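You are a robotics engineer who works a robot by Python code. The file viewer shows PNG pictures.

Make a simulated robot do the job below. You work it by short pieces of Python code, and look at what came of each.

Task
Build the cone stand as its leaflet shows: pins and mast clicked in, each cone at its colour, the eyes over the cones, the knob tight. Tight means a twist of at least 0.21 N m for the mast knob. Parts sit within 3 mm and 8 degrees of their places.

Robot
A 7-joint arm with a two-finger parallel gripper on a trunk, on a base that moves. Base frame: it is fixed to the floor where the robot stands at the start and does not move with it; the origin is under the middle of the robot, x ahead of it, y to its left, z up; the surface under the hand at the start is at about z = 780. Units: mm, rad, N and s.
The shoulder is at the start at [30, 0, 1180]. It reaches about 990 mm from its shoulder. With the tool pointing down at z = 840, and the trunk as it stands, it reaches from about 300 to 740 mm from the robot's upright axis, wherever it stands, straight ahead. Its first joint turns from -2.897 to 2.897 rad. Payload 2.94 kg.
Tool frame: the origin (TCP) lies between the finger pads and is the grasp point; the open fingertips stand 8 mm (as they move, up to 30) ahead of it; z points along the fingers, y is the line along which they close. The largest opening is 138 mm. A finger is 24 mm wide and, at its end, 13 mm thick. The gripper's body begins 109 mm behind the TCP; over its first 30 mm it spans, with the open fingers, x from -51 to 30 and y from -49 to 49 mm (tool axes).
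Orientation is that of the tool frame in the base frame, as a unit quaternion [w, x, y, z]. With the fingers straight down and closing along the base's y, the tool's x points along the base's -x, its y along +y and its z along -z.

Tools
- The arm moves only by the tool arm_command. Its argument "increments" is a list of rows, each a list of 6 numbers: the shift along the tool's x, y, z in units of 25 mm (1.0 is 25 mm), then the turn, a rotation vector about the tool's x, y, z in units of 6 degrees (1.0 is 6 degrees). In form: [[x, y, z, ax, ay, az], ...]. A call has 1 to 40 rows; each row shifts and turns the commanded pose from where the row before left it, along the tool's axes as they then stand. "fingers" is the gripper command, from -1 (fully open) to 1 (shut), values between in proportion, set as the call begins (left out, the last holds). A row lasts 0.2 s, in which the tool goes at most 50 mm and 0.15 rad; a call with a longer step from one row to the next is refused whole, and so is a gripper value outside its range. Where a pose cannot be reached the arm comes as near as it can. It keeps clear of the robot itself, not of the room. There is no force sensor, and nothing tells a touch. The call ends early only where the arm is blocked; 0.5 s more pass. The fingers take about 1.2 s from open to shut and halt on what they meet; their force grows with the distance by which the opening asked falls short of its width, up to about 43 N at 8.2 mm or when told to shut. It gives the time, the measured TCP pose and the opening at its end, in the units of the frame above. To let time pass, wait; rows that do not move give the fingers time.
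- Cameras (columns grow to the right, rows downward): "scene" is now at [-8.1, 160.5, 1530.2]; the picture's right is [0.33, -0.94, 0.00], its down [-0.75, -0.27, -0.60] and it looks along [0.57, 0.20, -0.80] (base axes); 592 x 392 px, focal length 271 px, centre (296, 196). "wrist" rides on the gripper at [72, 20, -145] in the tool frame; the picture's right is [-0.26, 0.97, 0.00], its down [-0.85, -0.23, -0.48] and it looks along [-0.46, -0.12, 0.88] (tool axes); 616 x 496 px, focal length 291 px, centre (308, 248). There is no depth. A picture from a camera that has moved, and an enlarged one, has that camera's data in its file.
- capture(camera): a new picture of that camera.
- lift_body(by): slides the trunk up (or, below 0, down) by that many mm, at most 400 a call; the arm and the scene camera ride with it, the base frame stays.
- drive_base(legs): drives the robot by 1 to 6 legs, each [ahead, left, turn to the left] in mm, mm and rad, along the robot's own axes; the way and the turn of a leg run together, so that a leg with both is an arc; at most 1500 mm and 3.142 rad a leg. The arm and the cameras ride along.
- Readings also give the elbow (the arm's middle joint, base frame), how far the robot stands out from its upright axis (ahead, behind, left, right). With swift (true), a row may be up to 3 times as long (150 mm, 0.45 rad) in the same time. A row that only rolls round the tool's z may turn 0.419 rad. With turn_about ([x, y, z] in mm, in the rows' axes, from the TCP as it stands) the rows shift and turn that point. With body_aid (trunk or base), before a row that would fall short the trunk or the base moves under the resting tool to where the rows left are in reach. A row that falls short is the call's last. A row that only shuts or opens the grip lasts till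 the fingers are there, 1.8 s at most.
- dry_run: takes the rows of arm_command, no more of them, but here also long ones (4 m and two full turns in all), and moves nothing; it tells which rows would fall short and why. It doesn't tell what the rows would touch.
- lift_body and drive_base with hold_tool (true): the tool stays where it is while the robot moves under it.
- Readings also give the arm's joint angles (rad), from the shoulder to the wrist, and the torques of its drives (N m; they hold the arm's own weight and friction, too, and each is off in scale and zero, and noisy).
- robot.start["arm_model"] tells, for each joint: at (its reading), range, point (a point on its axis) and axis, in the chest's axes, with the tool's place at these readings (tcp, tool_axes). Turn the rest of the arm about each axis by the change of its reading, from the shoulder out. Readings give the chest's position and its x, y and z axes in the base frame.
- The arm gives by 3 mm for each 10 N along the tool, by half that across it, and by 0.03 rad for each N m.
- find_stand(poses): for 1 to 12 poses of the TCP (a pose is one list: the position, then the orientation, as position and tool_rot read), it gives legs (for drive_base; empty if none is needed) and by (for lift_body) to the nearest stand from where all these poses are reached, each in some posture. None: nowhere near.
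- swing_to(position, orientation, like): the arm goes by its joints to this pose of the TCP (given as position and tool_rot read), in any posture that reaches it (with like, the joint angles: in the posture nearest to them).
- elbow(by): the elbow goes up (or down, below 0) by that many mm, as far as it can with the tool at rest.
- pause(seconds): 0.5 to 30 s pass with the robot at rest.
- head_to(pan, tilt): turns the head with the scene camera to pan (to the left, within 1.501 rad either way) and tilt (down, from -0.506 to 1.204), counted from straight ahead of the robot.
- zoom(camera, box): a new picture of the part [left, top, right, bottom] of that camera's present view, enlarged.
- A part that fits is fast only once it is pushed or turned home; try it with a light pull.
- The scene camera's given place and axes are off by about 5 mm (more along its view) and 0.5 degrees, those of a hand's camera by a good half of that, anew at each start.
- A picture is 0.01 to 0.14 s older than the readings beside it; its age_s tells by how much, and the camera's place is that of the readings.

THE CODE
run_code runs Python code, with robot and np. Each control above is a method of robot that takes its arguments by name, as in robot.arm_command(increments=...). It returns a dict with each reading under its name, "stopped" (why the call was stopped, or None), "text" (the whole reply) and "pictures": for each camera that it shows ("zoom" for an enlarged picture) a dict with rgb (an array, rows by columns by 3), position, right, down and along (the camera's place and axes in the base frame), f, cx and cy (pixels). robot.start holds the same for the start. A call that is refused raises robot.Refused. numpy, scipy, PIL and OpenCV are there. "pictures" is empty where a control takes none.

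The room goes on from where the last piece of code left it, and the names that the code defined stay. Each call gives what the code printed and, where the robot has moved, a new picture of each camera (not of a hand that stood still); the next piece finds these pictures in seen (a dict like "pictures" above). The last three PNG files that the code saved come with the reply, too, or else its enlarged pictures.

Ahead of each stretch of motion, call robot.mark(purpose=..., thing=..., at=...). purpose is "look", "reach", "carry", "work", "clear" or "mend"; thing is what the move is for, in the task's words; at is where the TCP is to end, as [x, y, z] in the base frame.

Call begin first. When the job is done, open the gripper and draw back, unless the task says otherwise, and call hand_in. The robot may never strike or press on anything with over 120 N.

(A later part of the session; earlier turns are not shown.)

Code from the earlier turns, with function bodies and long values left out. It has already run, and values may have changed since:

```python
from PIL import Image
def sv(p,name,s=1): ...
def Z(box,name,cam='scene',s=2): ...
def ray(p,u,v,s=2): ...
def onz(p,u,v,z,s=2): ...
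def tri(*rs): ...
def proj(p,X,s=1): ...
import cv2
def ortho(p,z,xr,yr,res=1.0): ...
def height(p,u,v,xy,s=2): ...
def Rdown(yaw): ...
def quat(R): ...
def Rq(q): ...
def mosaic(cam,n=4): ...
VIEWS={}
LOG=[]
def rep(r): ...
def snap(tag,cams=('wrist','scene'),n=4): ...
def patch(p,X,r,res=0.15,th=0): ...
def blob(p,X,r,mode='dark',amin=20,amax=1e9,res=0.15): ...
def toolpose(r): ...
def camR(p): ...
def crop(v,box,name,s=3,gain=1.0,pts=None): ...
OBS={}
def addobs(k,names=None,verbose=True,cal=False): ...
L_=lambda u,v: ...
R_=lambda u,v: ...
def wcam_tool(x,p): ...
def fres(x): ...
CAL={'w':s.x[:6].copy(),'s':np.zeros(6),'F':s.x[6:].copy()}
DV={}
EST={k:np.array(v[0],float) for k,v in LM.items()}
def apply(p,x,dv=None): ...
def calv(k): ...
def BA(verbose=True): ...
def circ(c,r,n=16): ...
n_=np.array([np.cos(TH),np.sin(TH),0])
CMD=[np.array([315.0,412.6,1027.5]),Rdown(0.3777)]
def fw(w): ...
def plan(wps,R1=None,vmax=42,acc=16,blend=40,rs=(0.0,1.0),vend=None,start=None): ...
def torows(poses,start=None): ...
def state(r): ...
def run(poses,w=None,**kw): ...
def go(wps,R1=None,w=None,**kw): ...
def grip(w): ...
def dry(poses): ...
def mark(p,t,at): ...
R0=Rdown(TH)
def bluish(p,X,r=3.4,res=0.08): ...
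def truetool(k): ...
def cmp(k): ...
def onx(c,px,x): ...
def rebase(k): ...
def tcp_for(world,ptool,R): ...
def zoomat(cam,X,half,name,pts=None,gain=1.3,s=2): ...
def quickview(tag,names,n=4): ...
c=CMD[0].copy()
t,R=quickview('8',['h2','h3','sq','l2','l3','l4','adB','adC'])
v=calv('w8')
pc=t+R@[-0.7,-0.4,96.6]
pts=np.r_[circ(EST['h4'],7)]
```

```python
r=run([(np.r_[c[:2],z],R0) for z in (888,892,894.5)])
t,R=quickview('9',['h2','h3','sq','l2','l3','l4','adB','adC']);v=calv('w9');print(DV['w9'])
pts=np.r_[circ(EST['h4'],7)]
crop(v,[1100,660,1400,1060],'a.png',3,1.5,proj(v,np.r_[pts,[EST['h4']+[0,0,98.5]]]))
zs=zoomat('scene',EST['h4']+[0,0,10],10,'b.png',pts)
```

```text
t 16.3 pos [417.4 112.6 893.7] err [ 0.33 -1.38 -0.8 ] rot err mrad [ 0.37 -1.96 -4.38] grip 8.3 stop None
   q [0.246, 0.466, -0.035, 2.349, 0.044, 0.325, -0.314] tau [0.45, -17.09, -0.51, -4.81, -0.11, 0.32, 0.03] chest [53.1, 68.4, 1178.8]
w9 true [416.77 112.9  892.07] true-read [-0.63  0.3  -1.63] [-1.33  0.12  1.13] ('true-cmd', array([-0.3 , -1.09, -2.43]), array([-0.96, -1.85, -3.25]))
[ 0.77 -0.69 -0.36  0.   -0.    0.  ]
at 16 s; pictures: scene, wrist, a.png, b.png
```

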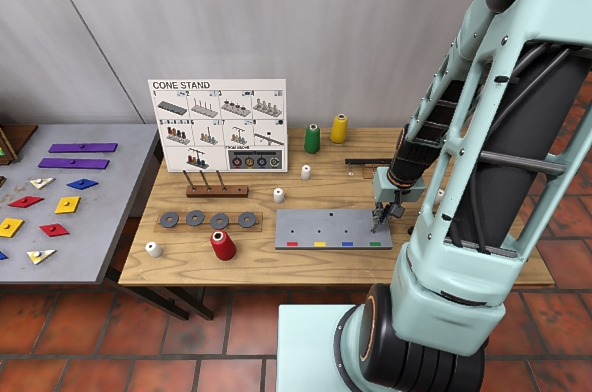

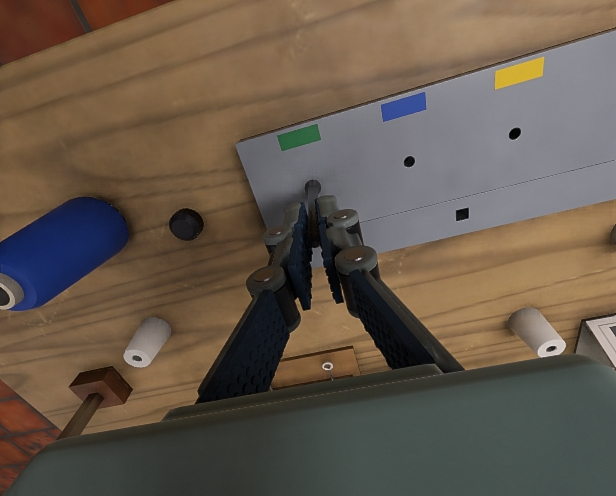

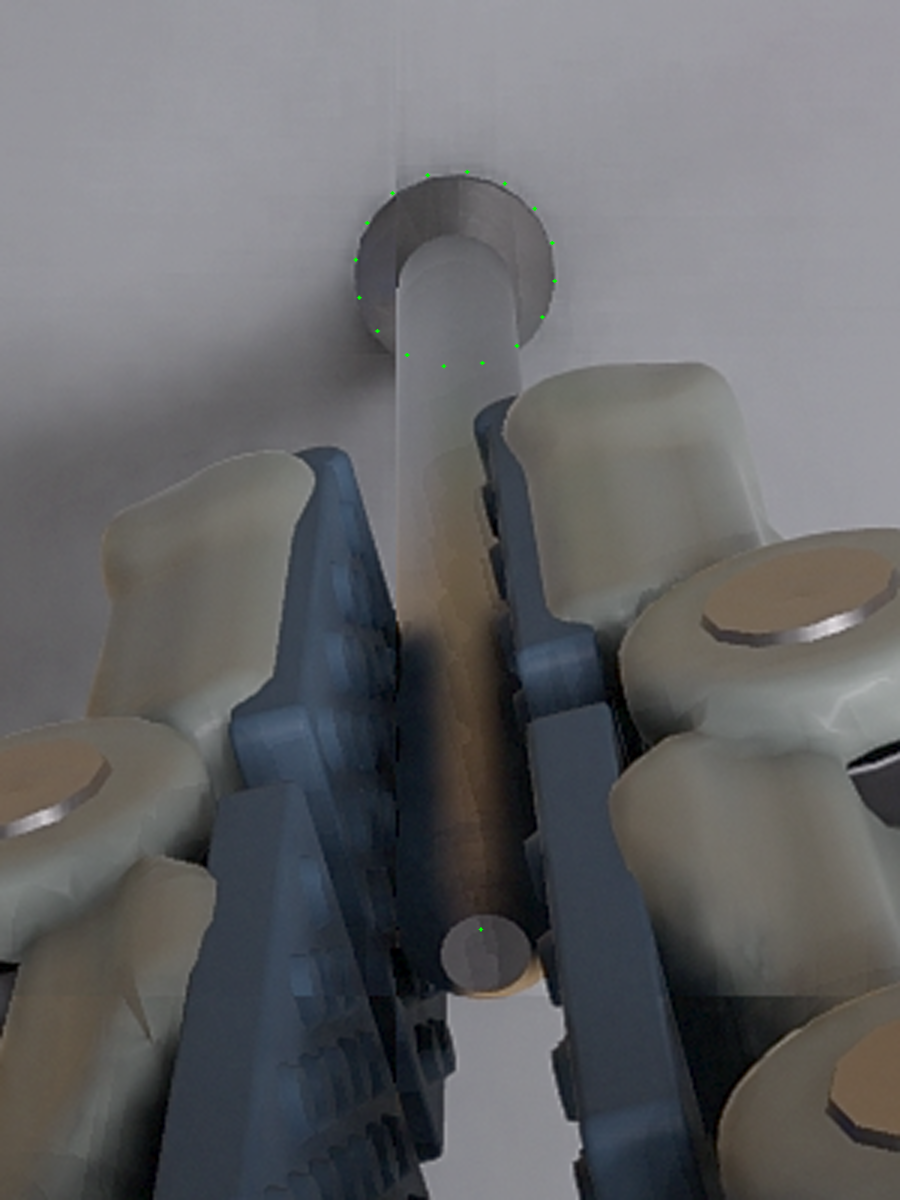

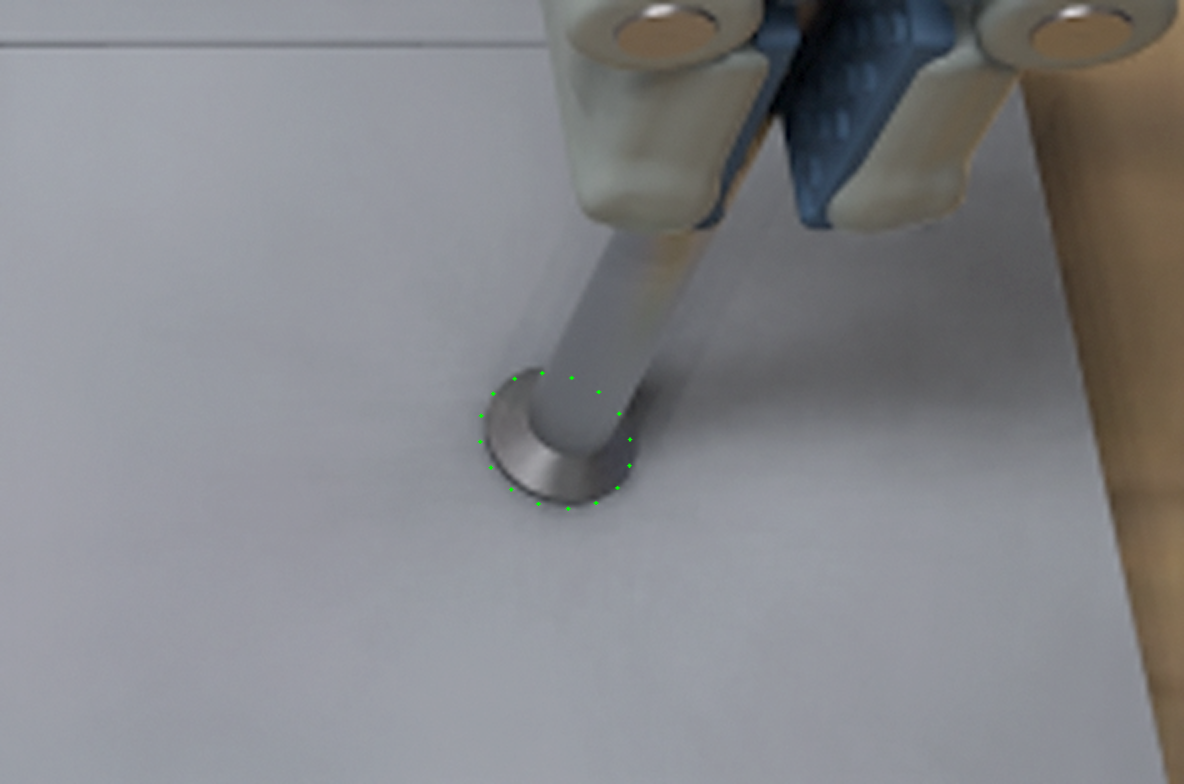

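```python
CMD[0]=CMD[0]+[0,-0.7,1.3]
def leave(wps,R1=None,w=None,pre=(0,0,0),hold=2,**kw):
    s0=CMD[0]+np.array(pre,float)
    ps=[(s0,CMD[1])]*hold+plan(wps,R1,start=(s0,CMD[1]),**kw)
    return run(ps,w)
def fetch_pin(i,pre=(0,0,-3.5)):
    tgt=np.r_[EST['p%d'%i][:2],897]
    mark('reach','pin',tgt)
    leave([np.r_[CMD[0][:2],965],np.r_[tgt[:2],965],tgt],R0,w=26,pre=pre,blend=[30,30],vend=11)
fetch_pin(1)
```

```text
t 20.7 pos [390.4 602.8 898.9] err [1.93 0.93 1.9 ] rot err mrad [ 0.37 -1.96 -4.38] grip 25.2 stop None
   q [-0.632, 0.949, 0.049, 1.293, -0.054, 0.901, 0.7] tau [0.14, -23.95, 0.4, -6.39, -0.04, -0.18, 0.05] chest [53.1, 67.3, 1179.9]
at 21 s; pictures: scene, wrist
```

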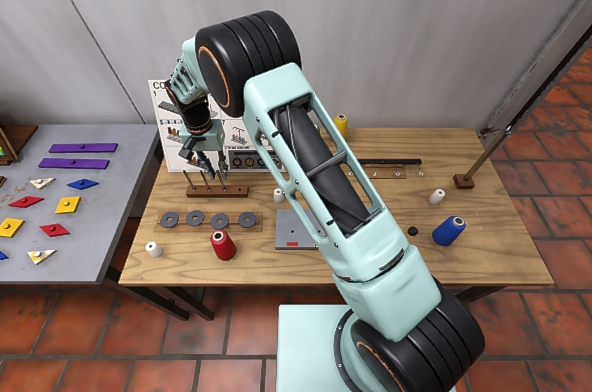

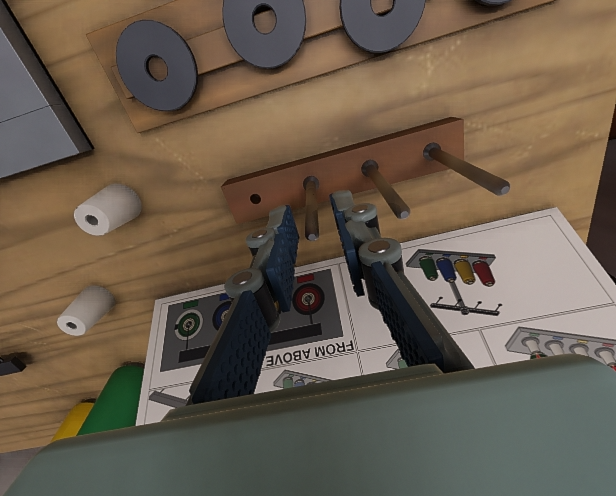

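```python
VN=[10]
def look(names,tops=(),n=4):
    tag=str(VN[0]);VN[0]+=1;k='w'+tag
    snap(tag,('wrist',),n);addobs(k,names,cal=True,verbose=False);v=calv(k)
    for nm in tops:
        X,a=bluish(v,EST[nm])
        if 10<a<16: OBS[(k,nm)]=proj(v,X)
        else: print('top',nm,'bad',a)
    print(k,[l for kk,l in OBS if kk==k]);BA(False);t,R=cmp(k);return calv(k),t,R
v,t,R=look(['adA','adB'],['p1','p2','p3'])
print('top in tool',R.T@(EST['p1']-t),EST['p1'],EST['p2'],EST['p3'],EST['h4'])
zs=zoomat('scene',EST['h4']+[0,0,50],22,'b.png',np.r_[circ(EST['h4'],7),[EST['h4']+[0,0,98.5]]])
crop(v,[1040,640,1440,1060],'a.png',2.5,1.5,proj(v,np.r_[circ(EST['p1']-[0,0,98.5],7),[EST['p1']]]))
```

```text
w10 ['adA', 'adB', 'p1', 'p2', 'p3']
w10 true [388.88 603.05 897.76] true-read [-1.52  0.25 -1.14] [-2.44  0.73  1.19] ('true-cmd', array([0.41, 1.18, 0.76]), array([-2.06, -1.24, -3.19]))
top in tool [ 1.03 -1.06 -1.38] [388.3  601.69 899.15] [369.96 648.22 899.14] [352.34 696.14 896.82] [417.79 113.15 797.52]
at 21 s; pictures: b.png, a.png
```

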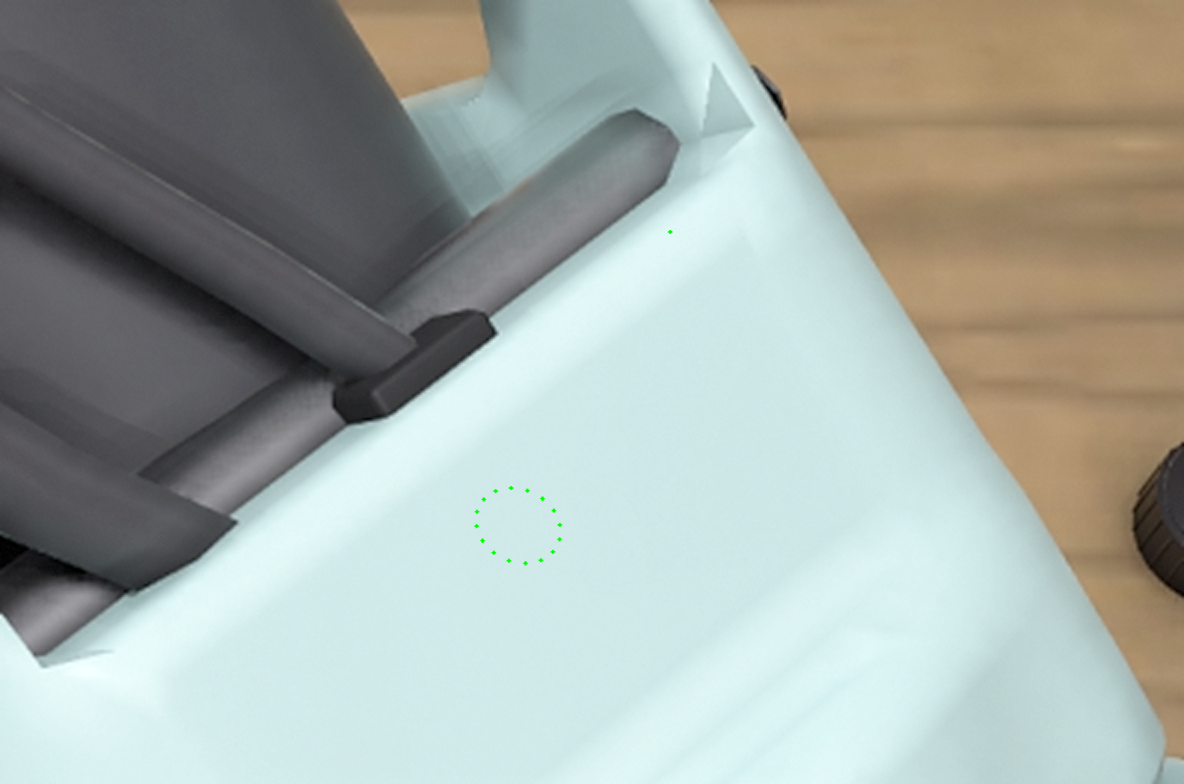

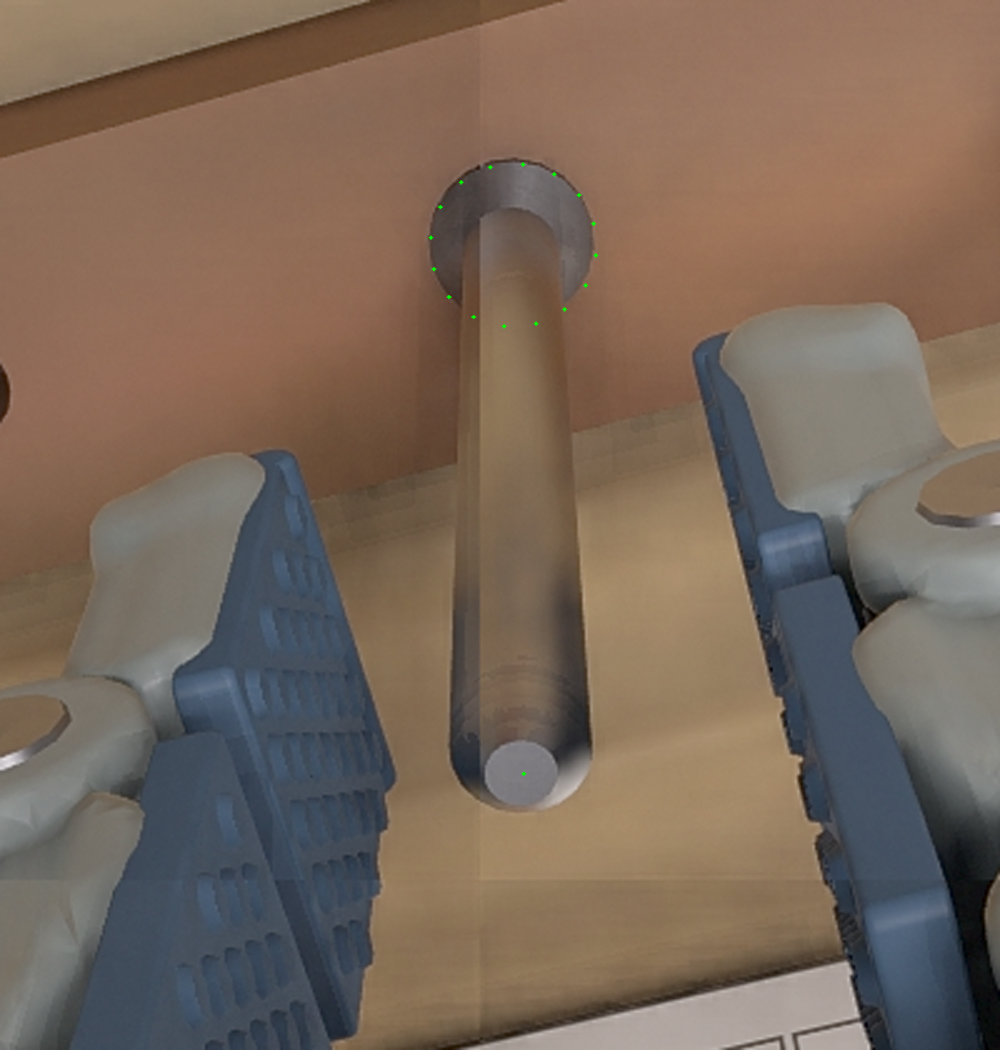

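```python
PL=99.8
def close_on(shift_tool=(0,0,0),w=0):
    return run([(CMD[0]+CMD[1]@np.array(shift_tool,float),CMD[1])]*4,w)
def carry_pin(h,ptool):
    tgt=tcp_for(EST[h]+[0,0,19.5],ptool,R0)
    mark('carry','pin',tgt-[0,0,19.5])
    go([CMD[0]+[0,0,65],np.r_[tgt[:2],962],tgt],R0,blend=[32,30],vend=10)
def fitcirc(v,c0,r,R=None,arc=(0,360),rng=2.0,step=0.05,sign=0):
    R=np.eye(3) if R is None else R
    a=np.radians(np.arange(arc[0],arc[1],3.));dirs=np.stack([np.cos(a),np.sin(a),0*a],1)@R.T
    img=cv2.GaussianBlur(v['rgb'].astype(np.float32),(0,0),0.7)
    def samp(P):
        uv=(proj(v,P)-0.5).astype(np.float32);return cv2.remap(img,uv[...,0],uv[...,1],cv2.INTER_LINEAR)
    c=np.array(c0,float)
    for rg,st in ((rng,rng/12),(rng/8,step)):
        g=np.arange(-rg,rg+1e-6,st);D=np.array([[x,y,0] for x in g for y in g])@R.T
        C=(c+D)[:,None,:]
        d=samp(C+dirs*(r+0.3))-samp(C+dirs*(r-0.3))
        sc=np.sqrt(np.linalg.norm(d,axis=-1)).mean(1) if sign==0 else np.tanh(sign*d.mean(-1)/25).mean(1)
        c=c+D[np.argmax(sc)]
    return c,sc.max()
def pin_view(h,names,ptool):
    v,t,R=look(names)
    c,sc=fitcirc(v,t+R@ptool,7,R,arc=(-115,125));pt=R.T@(c-t)
    tip=c+R[:,2]*14;print('collar in tool',pt,sc,'tip-hole',tip-EST[h])
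    pts=np.r_[circ(c,7),circ(EST[h],4.4)]
    crop(v,[1160,660,1340,840],'a.png',5,1.5,proj(v,pts))
    zoomat('scene',EST[h]+[0,0,10],10,'b.png',pts)
    return tip-EST[h],v,t,R
close_on((0,-1,0));print(CMD[0])
CMD[0]=CMD[0]+[0.2,0.6,0.3]
pt=np.array([1.0,-0.2,-1.4+PL])
carry_pin('h3',pt)
d,v,t,R=pin_view('h3',['h1','h2','sq','l1','l2','l3','l4','adA','adB'],pt)
```

```text
t 21.6 pos [389.2 602.4 897.9] err [0.37 1.46 0.9 ] rot err mrad [ 0.37 -1.96 -4.38] grip 7.8 stop None
   q [-0.63, 0.948, 0.049, 1.3, -0.054, 0.895, 0.698] tau [0.62, -23.5, 0.53, -7.23, -0.09, 0.01, 0.03] chest [53.1, 67.3, 1179.9]
[388.83 600.94 897.  ]
t 25.1 pos [388.3 187.4 914.1] err [-0.95 -0.71 -1.28] rot err mrad [-1.59 -2.34 -2.42] grip 7.8 stop None
   q [0.024, 0.387, -0.014, 2.386, 0.007, 0.367, -0.038] tau [1.0, -13.21, 0.44, -3.68, -0.02, -0.12, -0.01] chest [53.2, 67.3, 1179.9]
w11 ['h1', 'h2', 'sq', 'l1', 'l2', 'l3', 'l4', 'adA', 'adB']
w11 true [387.51 187.86 913.2 ] true-read [-0.79  0.46 -0.9 ] [ 0.47  0.5  -0.11] ('true-cmd', array([-1.74, -0.24, -2.18]), array([-1.12, -1.84, -2.53]))
collar in tool [ 0.83 -0.03 98.41] 4.9828563 tip-hole [-1.45 -0.14  3.45]
at 25 s; pictures: scene, wrist, a.png, b.png
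```

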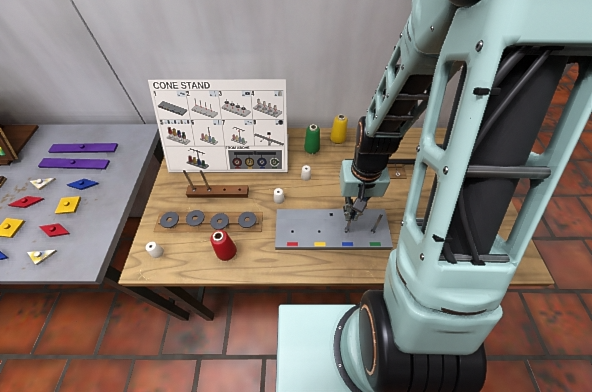

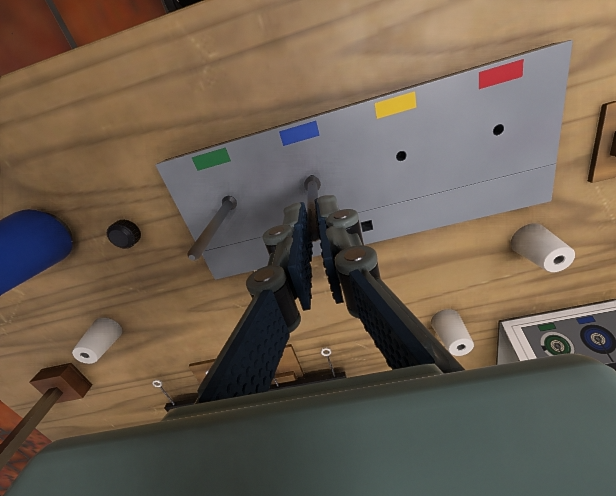

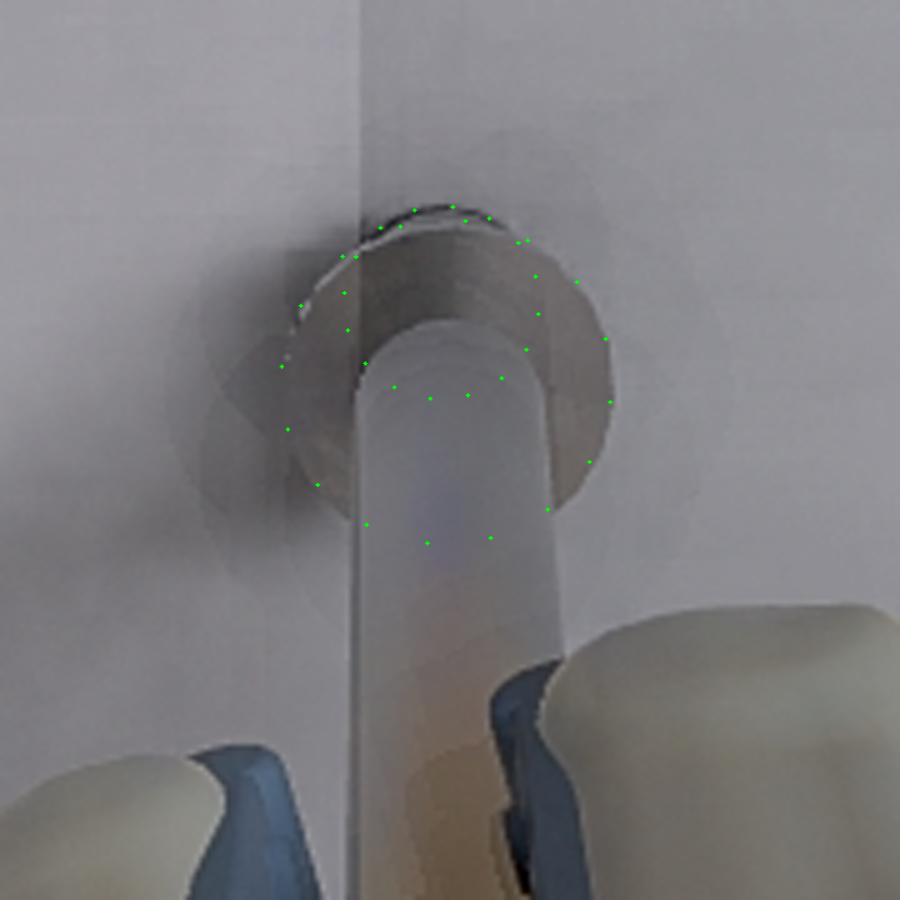

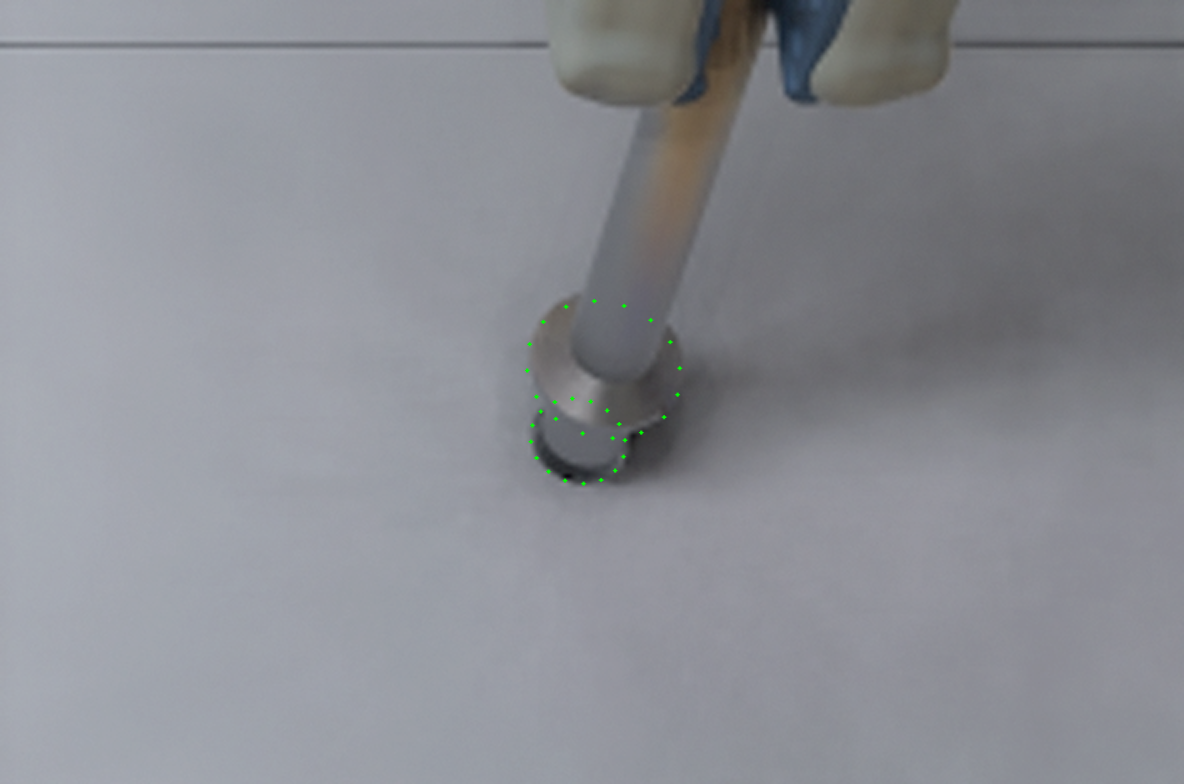

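```python
def seat(d,thing,stub=14,press=9.5,pull=3.5,enter=4.0,thr=1.8):
    """d: tip minus hole mouth. Enter, press home, light pull."""
    c=CMD[0]-np.r_[d[:2],0];zm=c[2]-d[2];Rr=CMD[1]
    tau0=LOG[-1]['joint torques'][1]
    mark('work',thing,np.r_[c[:2],zm-stub])
    r=run([(np.r_[c[:2],z],Rr) for z in (c[2]-0.3,zm+min(1.5,d[2]-0.5),zm-1,zm-enter)])
    if r['joint torques'][1]-tau0>thr: print('MISSED the mouth');return False
    zs=[zm-enter-4,zm-stub+2,zm-stub-2,zm-stub-6,zm-stub-press]
    r=run([(np.r_[c[:2],z]-n_*max(0,zm-stub-z)*0.1,Rr) for z in zs]);zp_=r['position'][2]
    print('press dtau',r['joint torques'][1]-tau0)
    r=run([(np.r_[c[:2],z],Rr) for z in (zm-stub-4,zm-stub,zm-stub+pull)])
    print('pull dtau',r['joint torques'][1]-tau0,'rise',r['position'][2]-zp_)
    return True
def seated_view(h,names):
    v,t,R=look(names)
    pts=circ(EST[h],7)
    crop(v,[1100,660,1400,1060],'a.png',2.5,1.5,proj(v,np.r_[pts,[EST[h]+[0,0,PL]]]))
    zoomat('scene',EST[h]+[0,0,10],10,'b.png',pts);return v,t,R
ok=seat(np.array([-1.15,-0.15,4.0]),'pin')
v,t,R=seated_view('h3',['h1','h2','l1','l2','l3','l4','adA','adB'])
```

```text
t 26.2 pos [390.1 188.1 907.2] err [-0.3  -0.16 -0.18] rot err mrad [-1.96 -0.37 -4.38] grip 7.8 stop None
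   q [0.03, 0.41, -0.012, 2.377, 0.009, 0.354, -0.042] tau [0.54, -12.76, -0.12, -4.14, -0.1, -0.19, -0.01] chest [53.1, 67.3, 1179.9]
t 27.5 pos [389.6 188.3 895.2] err [0.08 0.39 7.32] rot err mrad [ 1.12 -5.89 -6.35] grip 7.8 stop None
   q [0.037, 0.447, -0.007, 2.381, 0.01, 0.311, -0.047] tau [1.5, -5.55, -0.68, -1.69, -0.25, -0.4, 0.02] chest [52.8, 68.7, 1178.5]
press dtau 7.660000000000001
t 28.6 pos [390.1 187.2 898.4] err [-0.3  -1.06 -2.48] rot err mrad [ 4.3  -1.22 -6.35] grip 7.8 stop None
   q [0.04, 0.435, -0.005, 2.381, 0.012, 0.325, -0.051] tau [0.77, -17.17, -0.83, -4.71, -0.28, -0.02, 0.04] chest [52.1, 70.0, 1180.5]
pull dtau -3.960000000000001 rise 3.199999999999932
w12 ['h1', 'h2', 'l1', 'l2', 'l3', 'l4', 'adA', 'adB']
w12 true [389.8  187.08 897.86] true-read [-0.3  -0.12 -0.54] [-1.54  2.4   3.01] ('true-cmd', array([-0.6 , -1.17, -3.02]), array([ 2.76,  1.19, -3.35]))
at 29 s; pictures: scene, wrist, a.png, b.png
```

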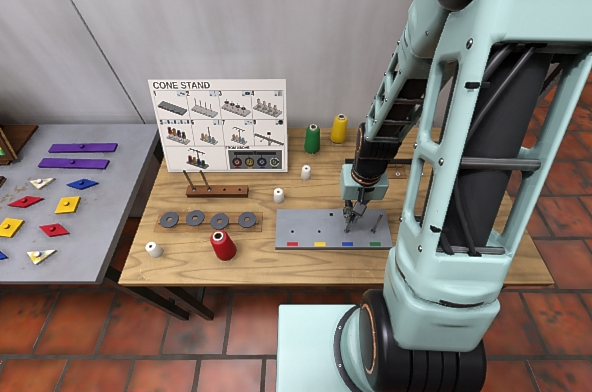

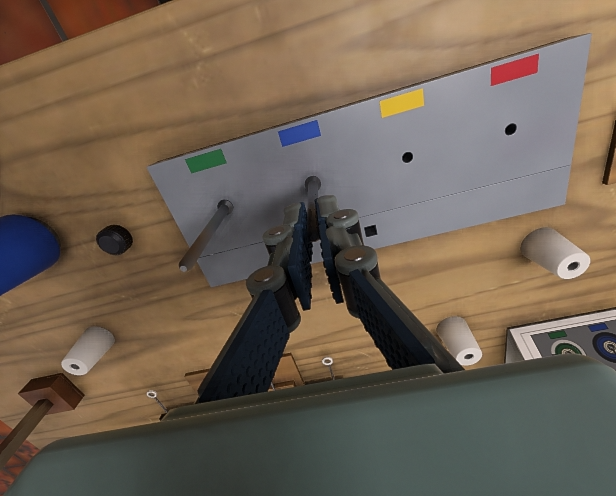

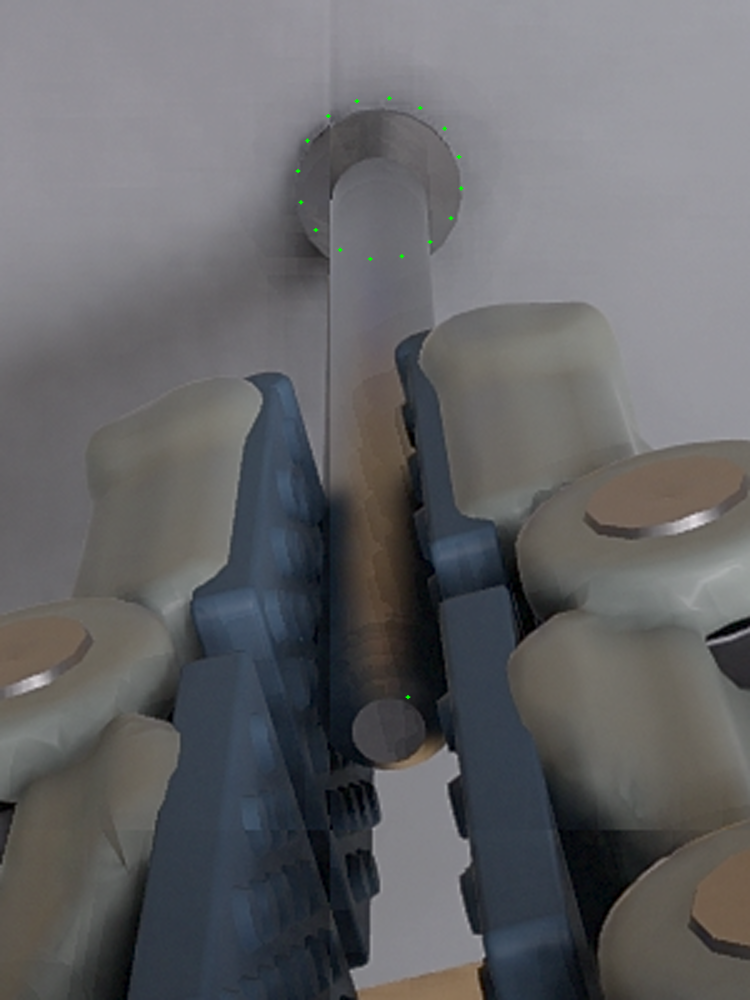

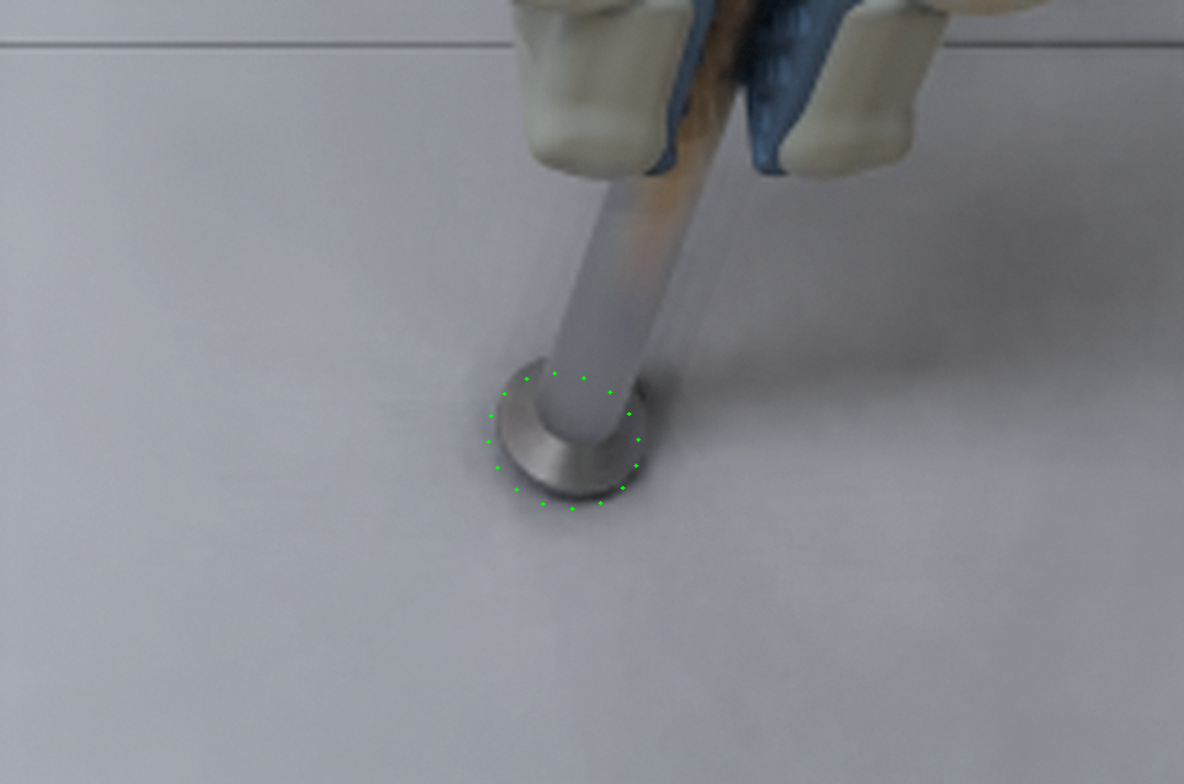

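```python
def top_tool(k,guess):
    v=VIEWS[k];c=wcam_tool(CAL['w'],v);c['rgb']=v['rgb']
    X,a=bluish(c,guess,3.4);return X,a,proj(c,X)
for k in ('w3','w4','w5','w6','w7','w8','w9'): print(k,top_tool(k,[-2,0,-2]))
for k in ('w10','w11','w12'): print(k,top_tool(k,[0.3,-0.3,-1.4]))
def stack(ks,box,name,s=3,gain=1.5):
    ims=[cv2.resize(np.uint8(255*(VIEWS[k]['rgb'][box[1]:box[3],box[0]:box[2]]/255.)**(1/gain)),None,fx=s,fy=s,interpolation=cv2.INTER_CUBIC) for k in ks]
    Image.fromarray(np.concatenate(ims,1)).save(name)
stack(['w7','w8','w9','w11','w12'],[1200,690,1310,1010],'a.png',3)
v=calv('w12');pts=np.r_[circ(EST['h4'],7),[EST['h4']+[0,0,PL]]]
crop(v,[680,770,980,1120],'b.png',3,1.5,proj(v,pts))
zs=zoomat('scene',EST['h4']+[0,0,50],16,'c.png',pts)
```

```text
w3 (array([-1.44,  0.15, -2.  ]), np.float64(15.1104), array([1262.71,  964.99]))
w4 (array([-2.05, -0.12, -2.  ]), np.float64(13.196800000000001), array([1261.9 ,  969.29]))
w5 (array([-2.23, -0.13, -2.  ]), np.float64(12.4672), array([1262.19,  970.39]))
w6 (array([-2.36, -0.16, -2.  ]), np.float64(12.441600000000001), array([1262.21,  971.28]))
w7 (array([-2.47, -0.29, -2.  ]), np.float64(13.4208), array([1261.49,  972.15]))
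w8 (array([-3.39, -0.45, -2.  ]), np.float64(12.7552), array([1262.02,  978.14]))
w9 (array([-3.42, -0.53, -2.  ]), np.float64(12.9152), array([1261.55,  978.44]))
w10 (array([ 1.04, -1.08, -1.4 ]), np.float64(12.531200000000002), array([1249.34,  949.53]))
w11 (array([ 0.31, -0.31, -1.4 ]), np.float64(13.5744), array([1256.14,  952.83]))
w12 (array([ 0.68, -0.4 , -1.4 ]), np.float64(15.7952), array([1254.87,  950.64]))
at 29 s; pictures: a.png, b.png, c.png
```

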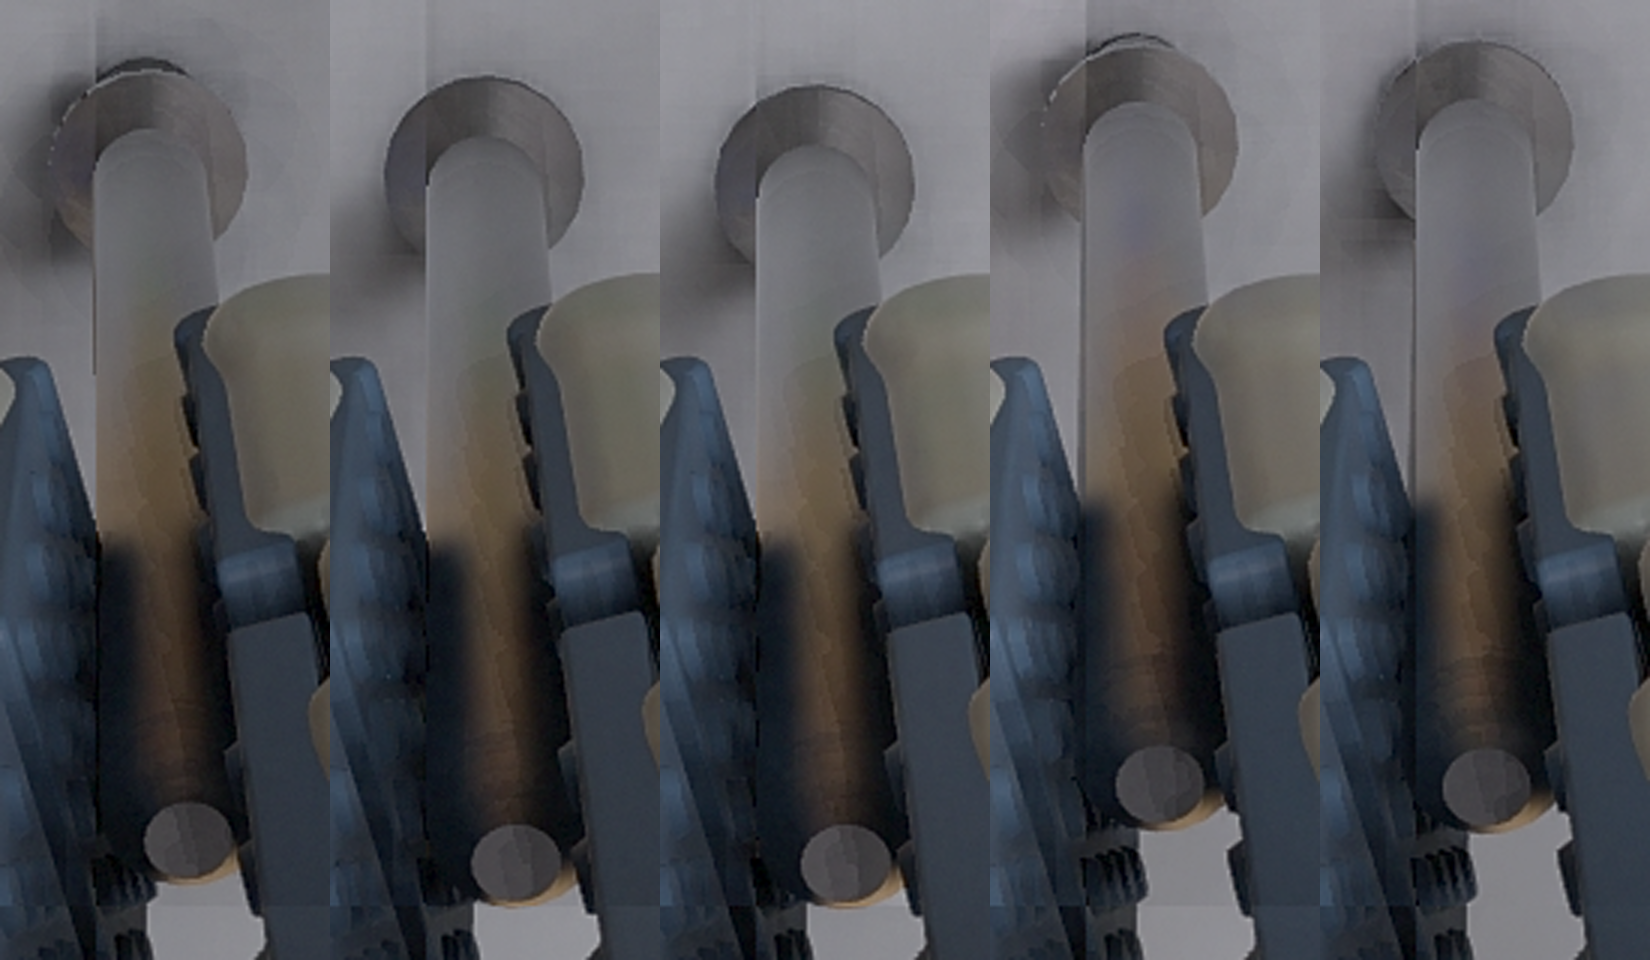

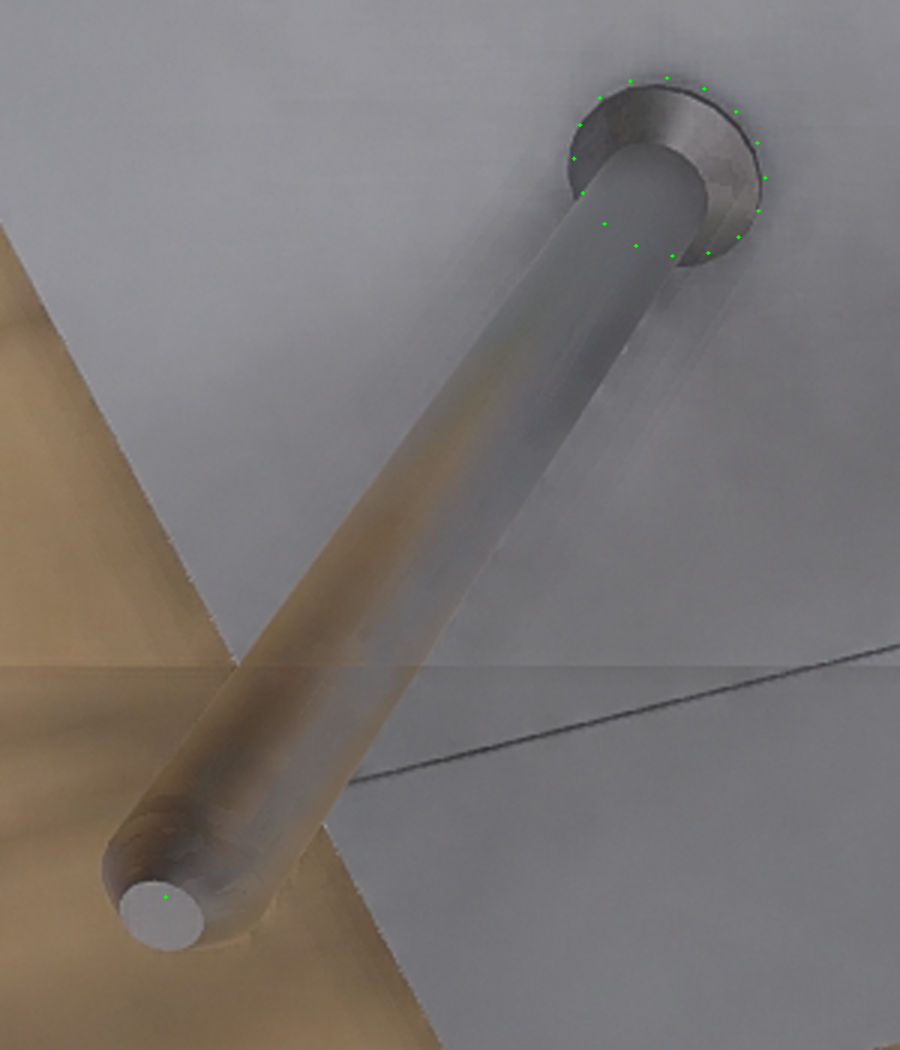

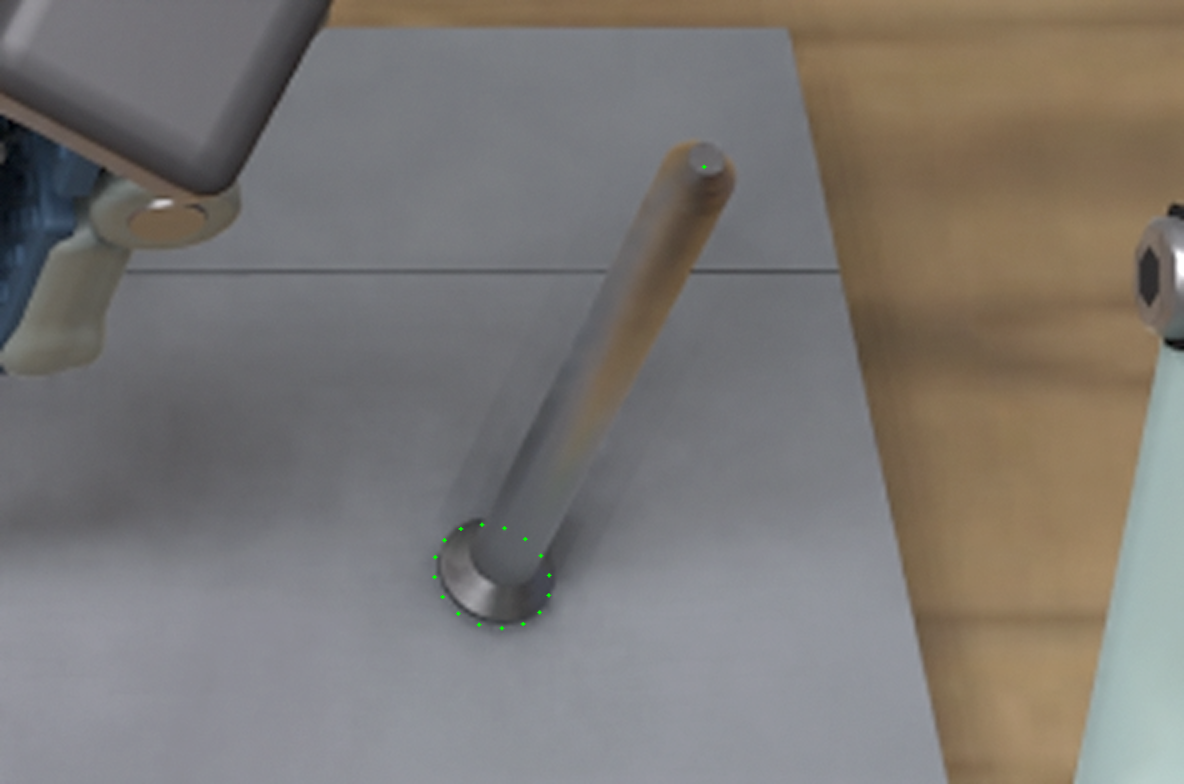

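```python
c=CMD[0].copy()
r=run([(c+[0,0,h],R0) for h in (1.5,3)])
v,t,R=seated_view('h3',['h1','h2','l1','l2','l3','l4','adA','adB'])
```

```text
t 29.3 pos [390.4 187.3 905.1] err [ 0.   -0.96  1.22] rot err mrad [-1.59 -2.34 -4.38] grip 7.8 stop None
   q [0.033, 0.422, -0.01, 2.377, 0.009, 0.342, -0.045] tau [0.63, -15.07, -0.24, -4.48, -0.11, -0.34, -0.01] chest [51.6, 69.7, 1180.8]
w13 ['h1', 'h2', 'l1', 'l2', 'l3', 'l4', 'adA', 'adB']
w13 true [389.88 187.56 902.64] true-read [-0.52  0.26 -2.46] [0.28 3.74 1.54] ('true-cmd', array([-0.52, -0.69, -1.24]), array([-1.31,  1.4 , -2.84]))
at 29 s; pictures: scene, wrist, a.png, b.png
```

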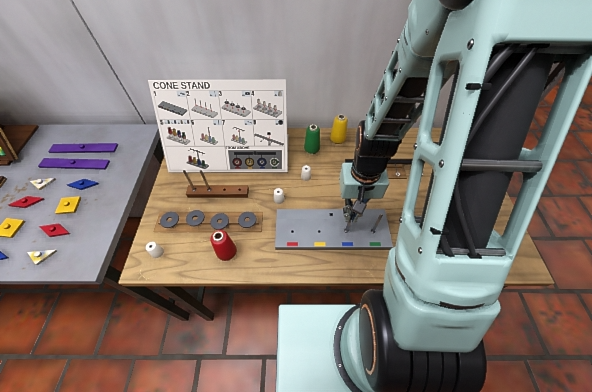

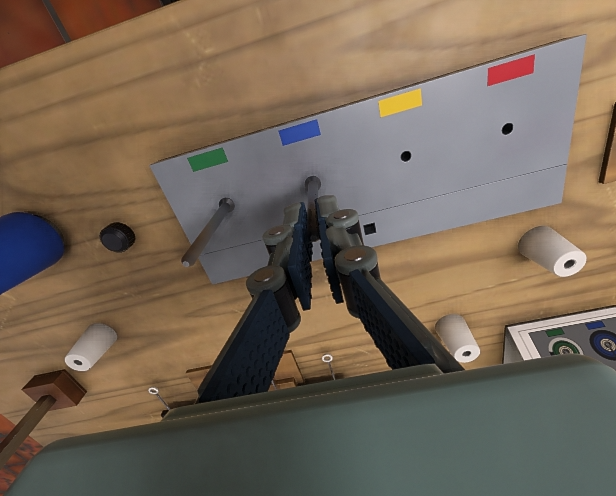

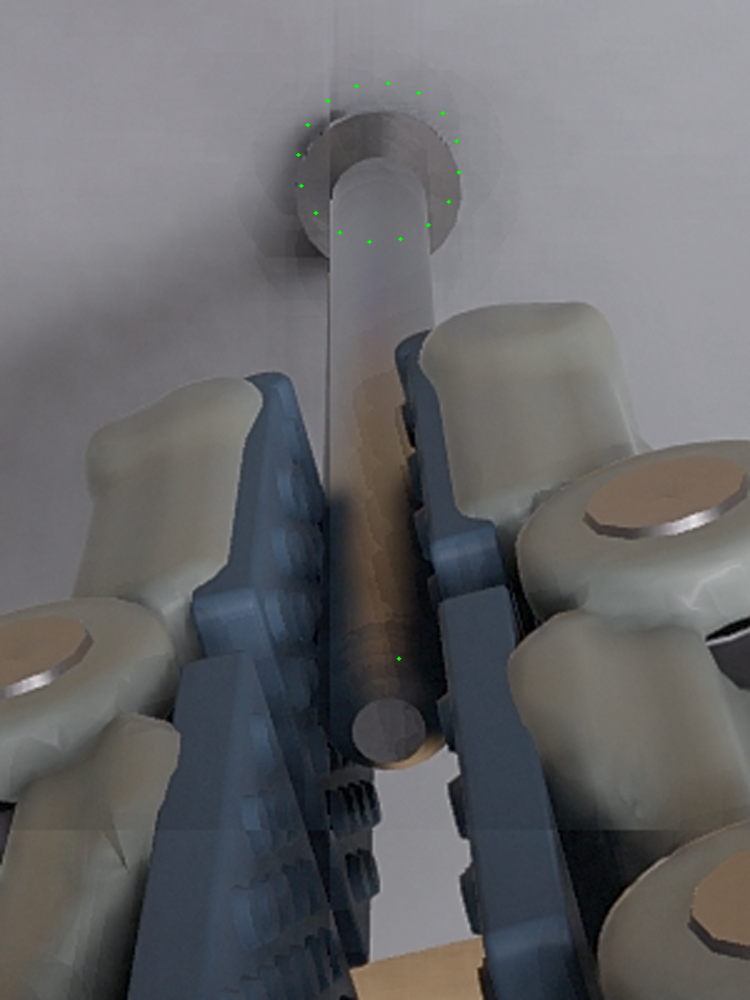

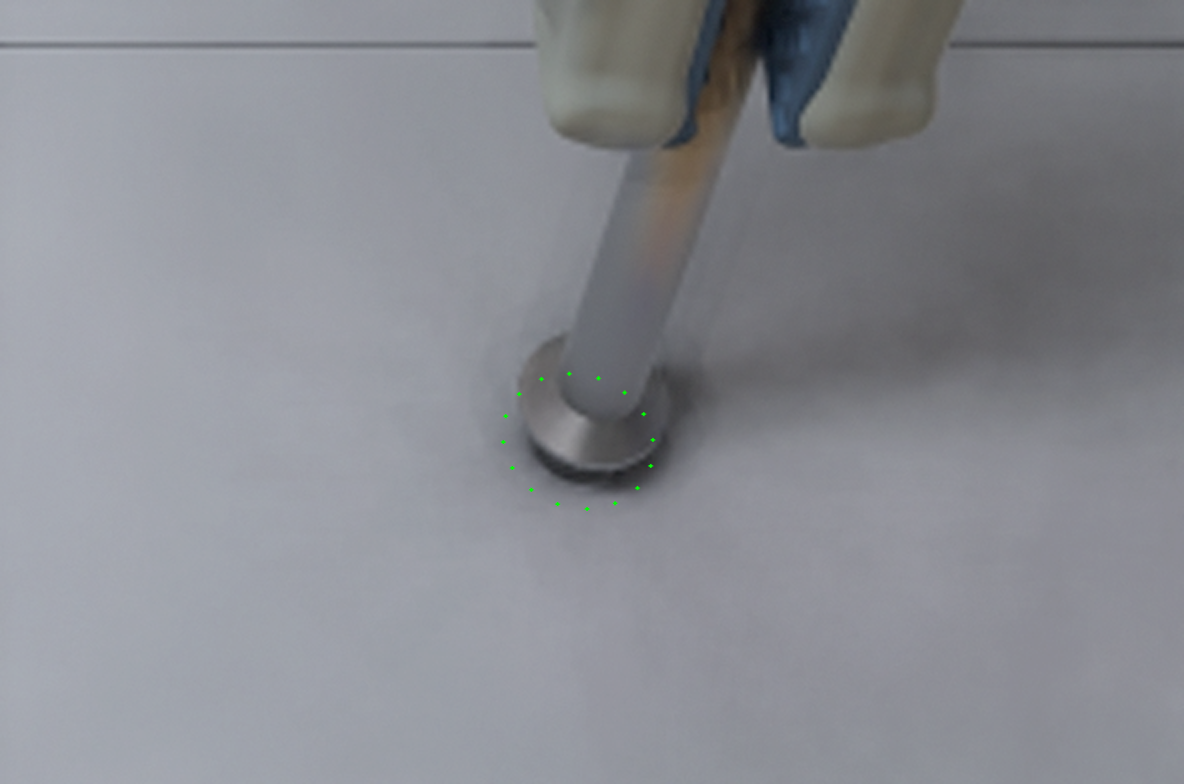

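```python
def fitcirc_r(v,c0,arc,rs,R=None):
    return [(r_,)+fitcirc(v,c0,r_,R,arc,rng=1.2,step=0.03) for r_ in rs]
rays=[]
for k in ('w8','w9','w11','w12','w13'):
    v=calv(k)
    arc=(-115,125) if k in('w8','w9') else (-160,60)
    res=fitcirc_r(v,EST['h4'],arc,(6.7,6.8,6.9,7.0,7.1),R0)
    b=max(res,key=lambda x:x[2]);print(k,[round(float(x[2]),2) for x in res],b[0],b[1]-EST['h4'])
    X,a=bluish(v,EST['h4']+[0.5,0,100.5]);print('    top',X-EST['h4'],a)
    rays.append((ray(v,*proj(v,res[2][1]),1),ray(v,*proj(v,X),1)))
print('collar',tri(*[r_[0] for r_ in rays[1:]])[0]-EST['h4'],'top',tri(*[r_[1] for r_ in rays[1:]])[0]-EST['h4'])
rays=[]
for k in ('w2','w3','w10'):
    v=calv(k);res=fitcirc_r(v,EST['p2']-[0,0,PL],(-60,160),(6.7,6.8,6.9,7.0,7.1),R0);b=max(res,key=lambda x:x[2]);print(k,b[0],b[1]-EST['p2']);rays.append(ray(v,*proj(v,res[2][1]),1))
print(tri(*rays)[0]-EST['p2'])
zw=zoomat('wrist',EST['h4'],12,'a.png',None);crop(VIEWS['w10'],[1420,620,1540,720],'b.png',9,1.3)
```

```text
w8 [7.1, 7.44, 7.67, 7.76, 7.66] 7.0 [ 0.25 -0.01  0.  ]
    top [  0.28   0.14 100.5 ] 12.2368
w9 [7.02, 7.37, 7.65, 7.77, 7.68] 7.0 [0.24 0.02 0.  ]
    top [  0.17   0.2  100.5 ] 12.224000000000002
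w11 [5.7, 5.66, 5.6, 5.52, 5.57] 6.7 [ 0.44 -0.65  0.  ]
    top [  0.26   0.49 100.5 ] 14.6752
w12 [5.54, 5.54, 5.49, 5.43, 5.44] 6.7 [ 0.58 -0.74  0.  ]
    top [  0.68  -0.01 100.5 ] 12.0128
w13 [5.57, 5.58, 5.58, 5.53, 5.49] 6.9 [ 0.8  -0.65  0.  ]
    top [  0.76  -0.04 100.5 ] 11.948800000000002
collar [-0.33 -0.01  2.4 ] top [  0.26   0.26 100.81]
w2 7.1 [  0.01   0.05 -99.8 ]
w3 7.1 [ -0.35   0.26 -99.8 ]
w10 7.1 [ -0.11  -0.08 -99.8 ]
[ -0.61  -0.33 -98.62]
at 29 s; pictures: a.png, b.png
```

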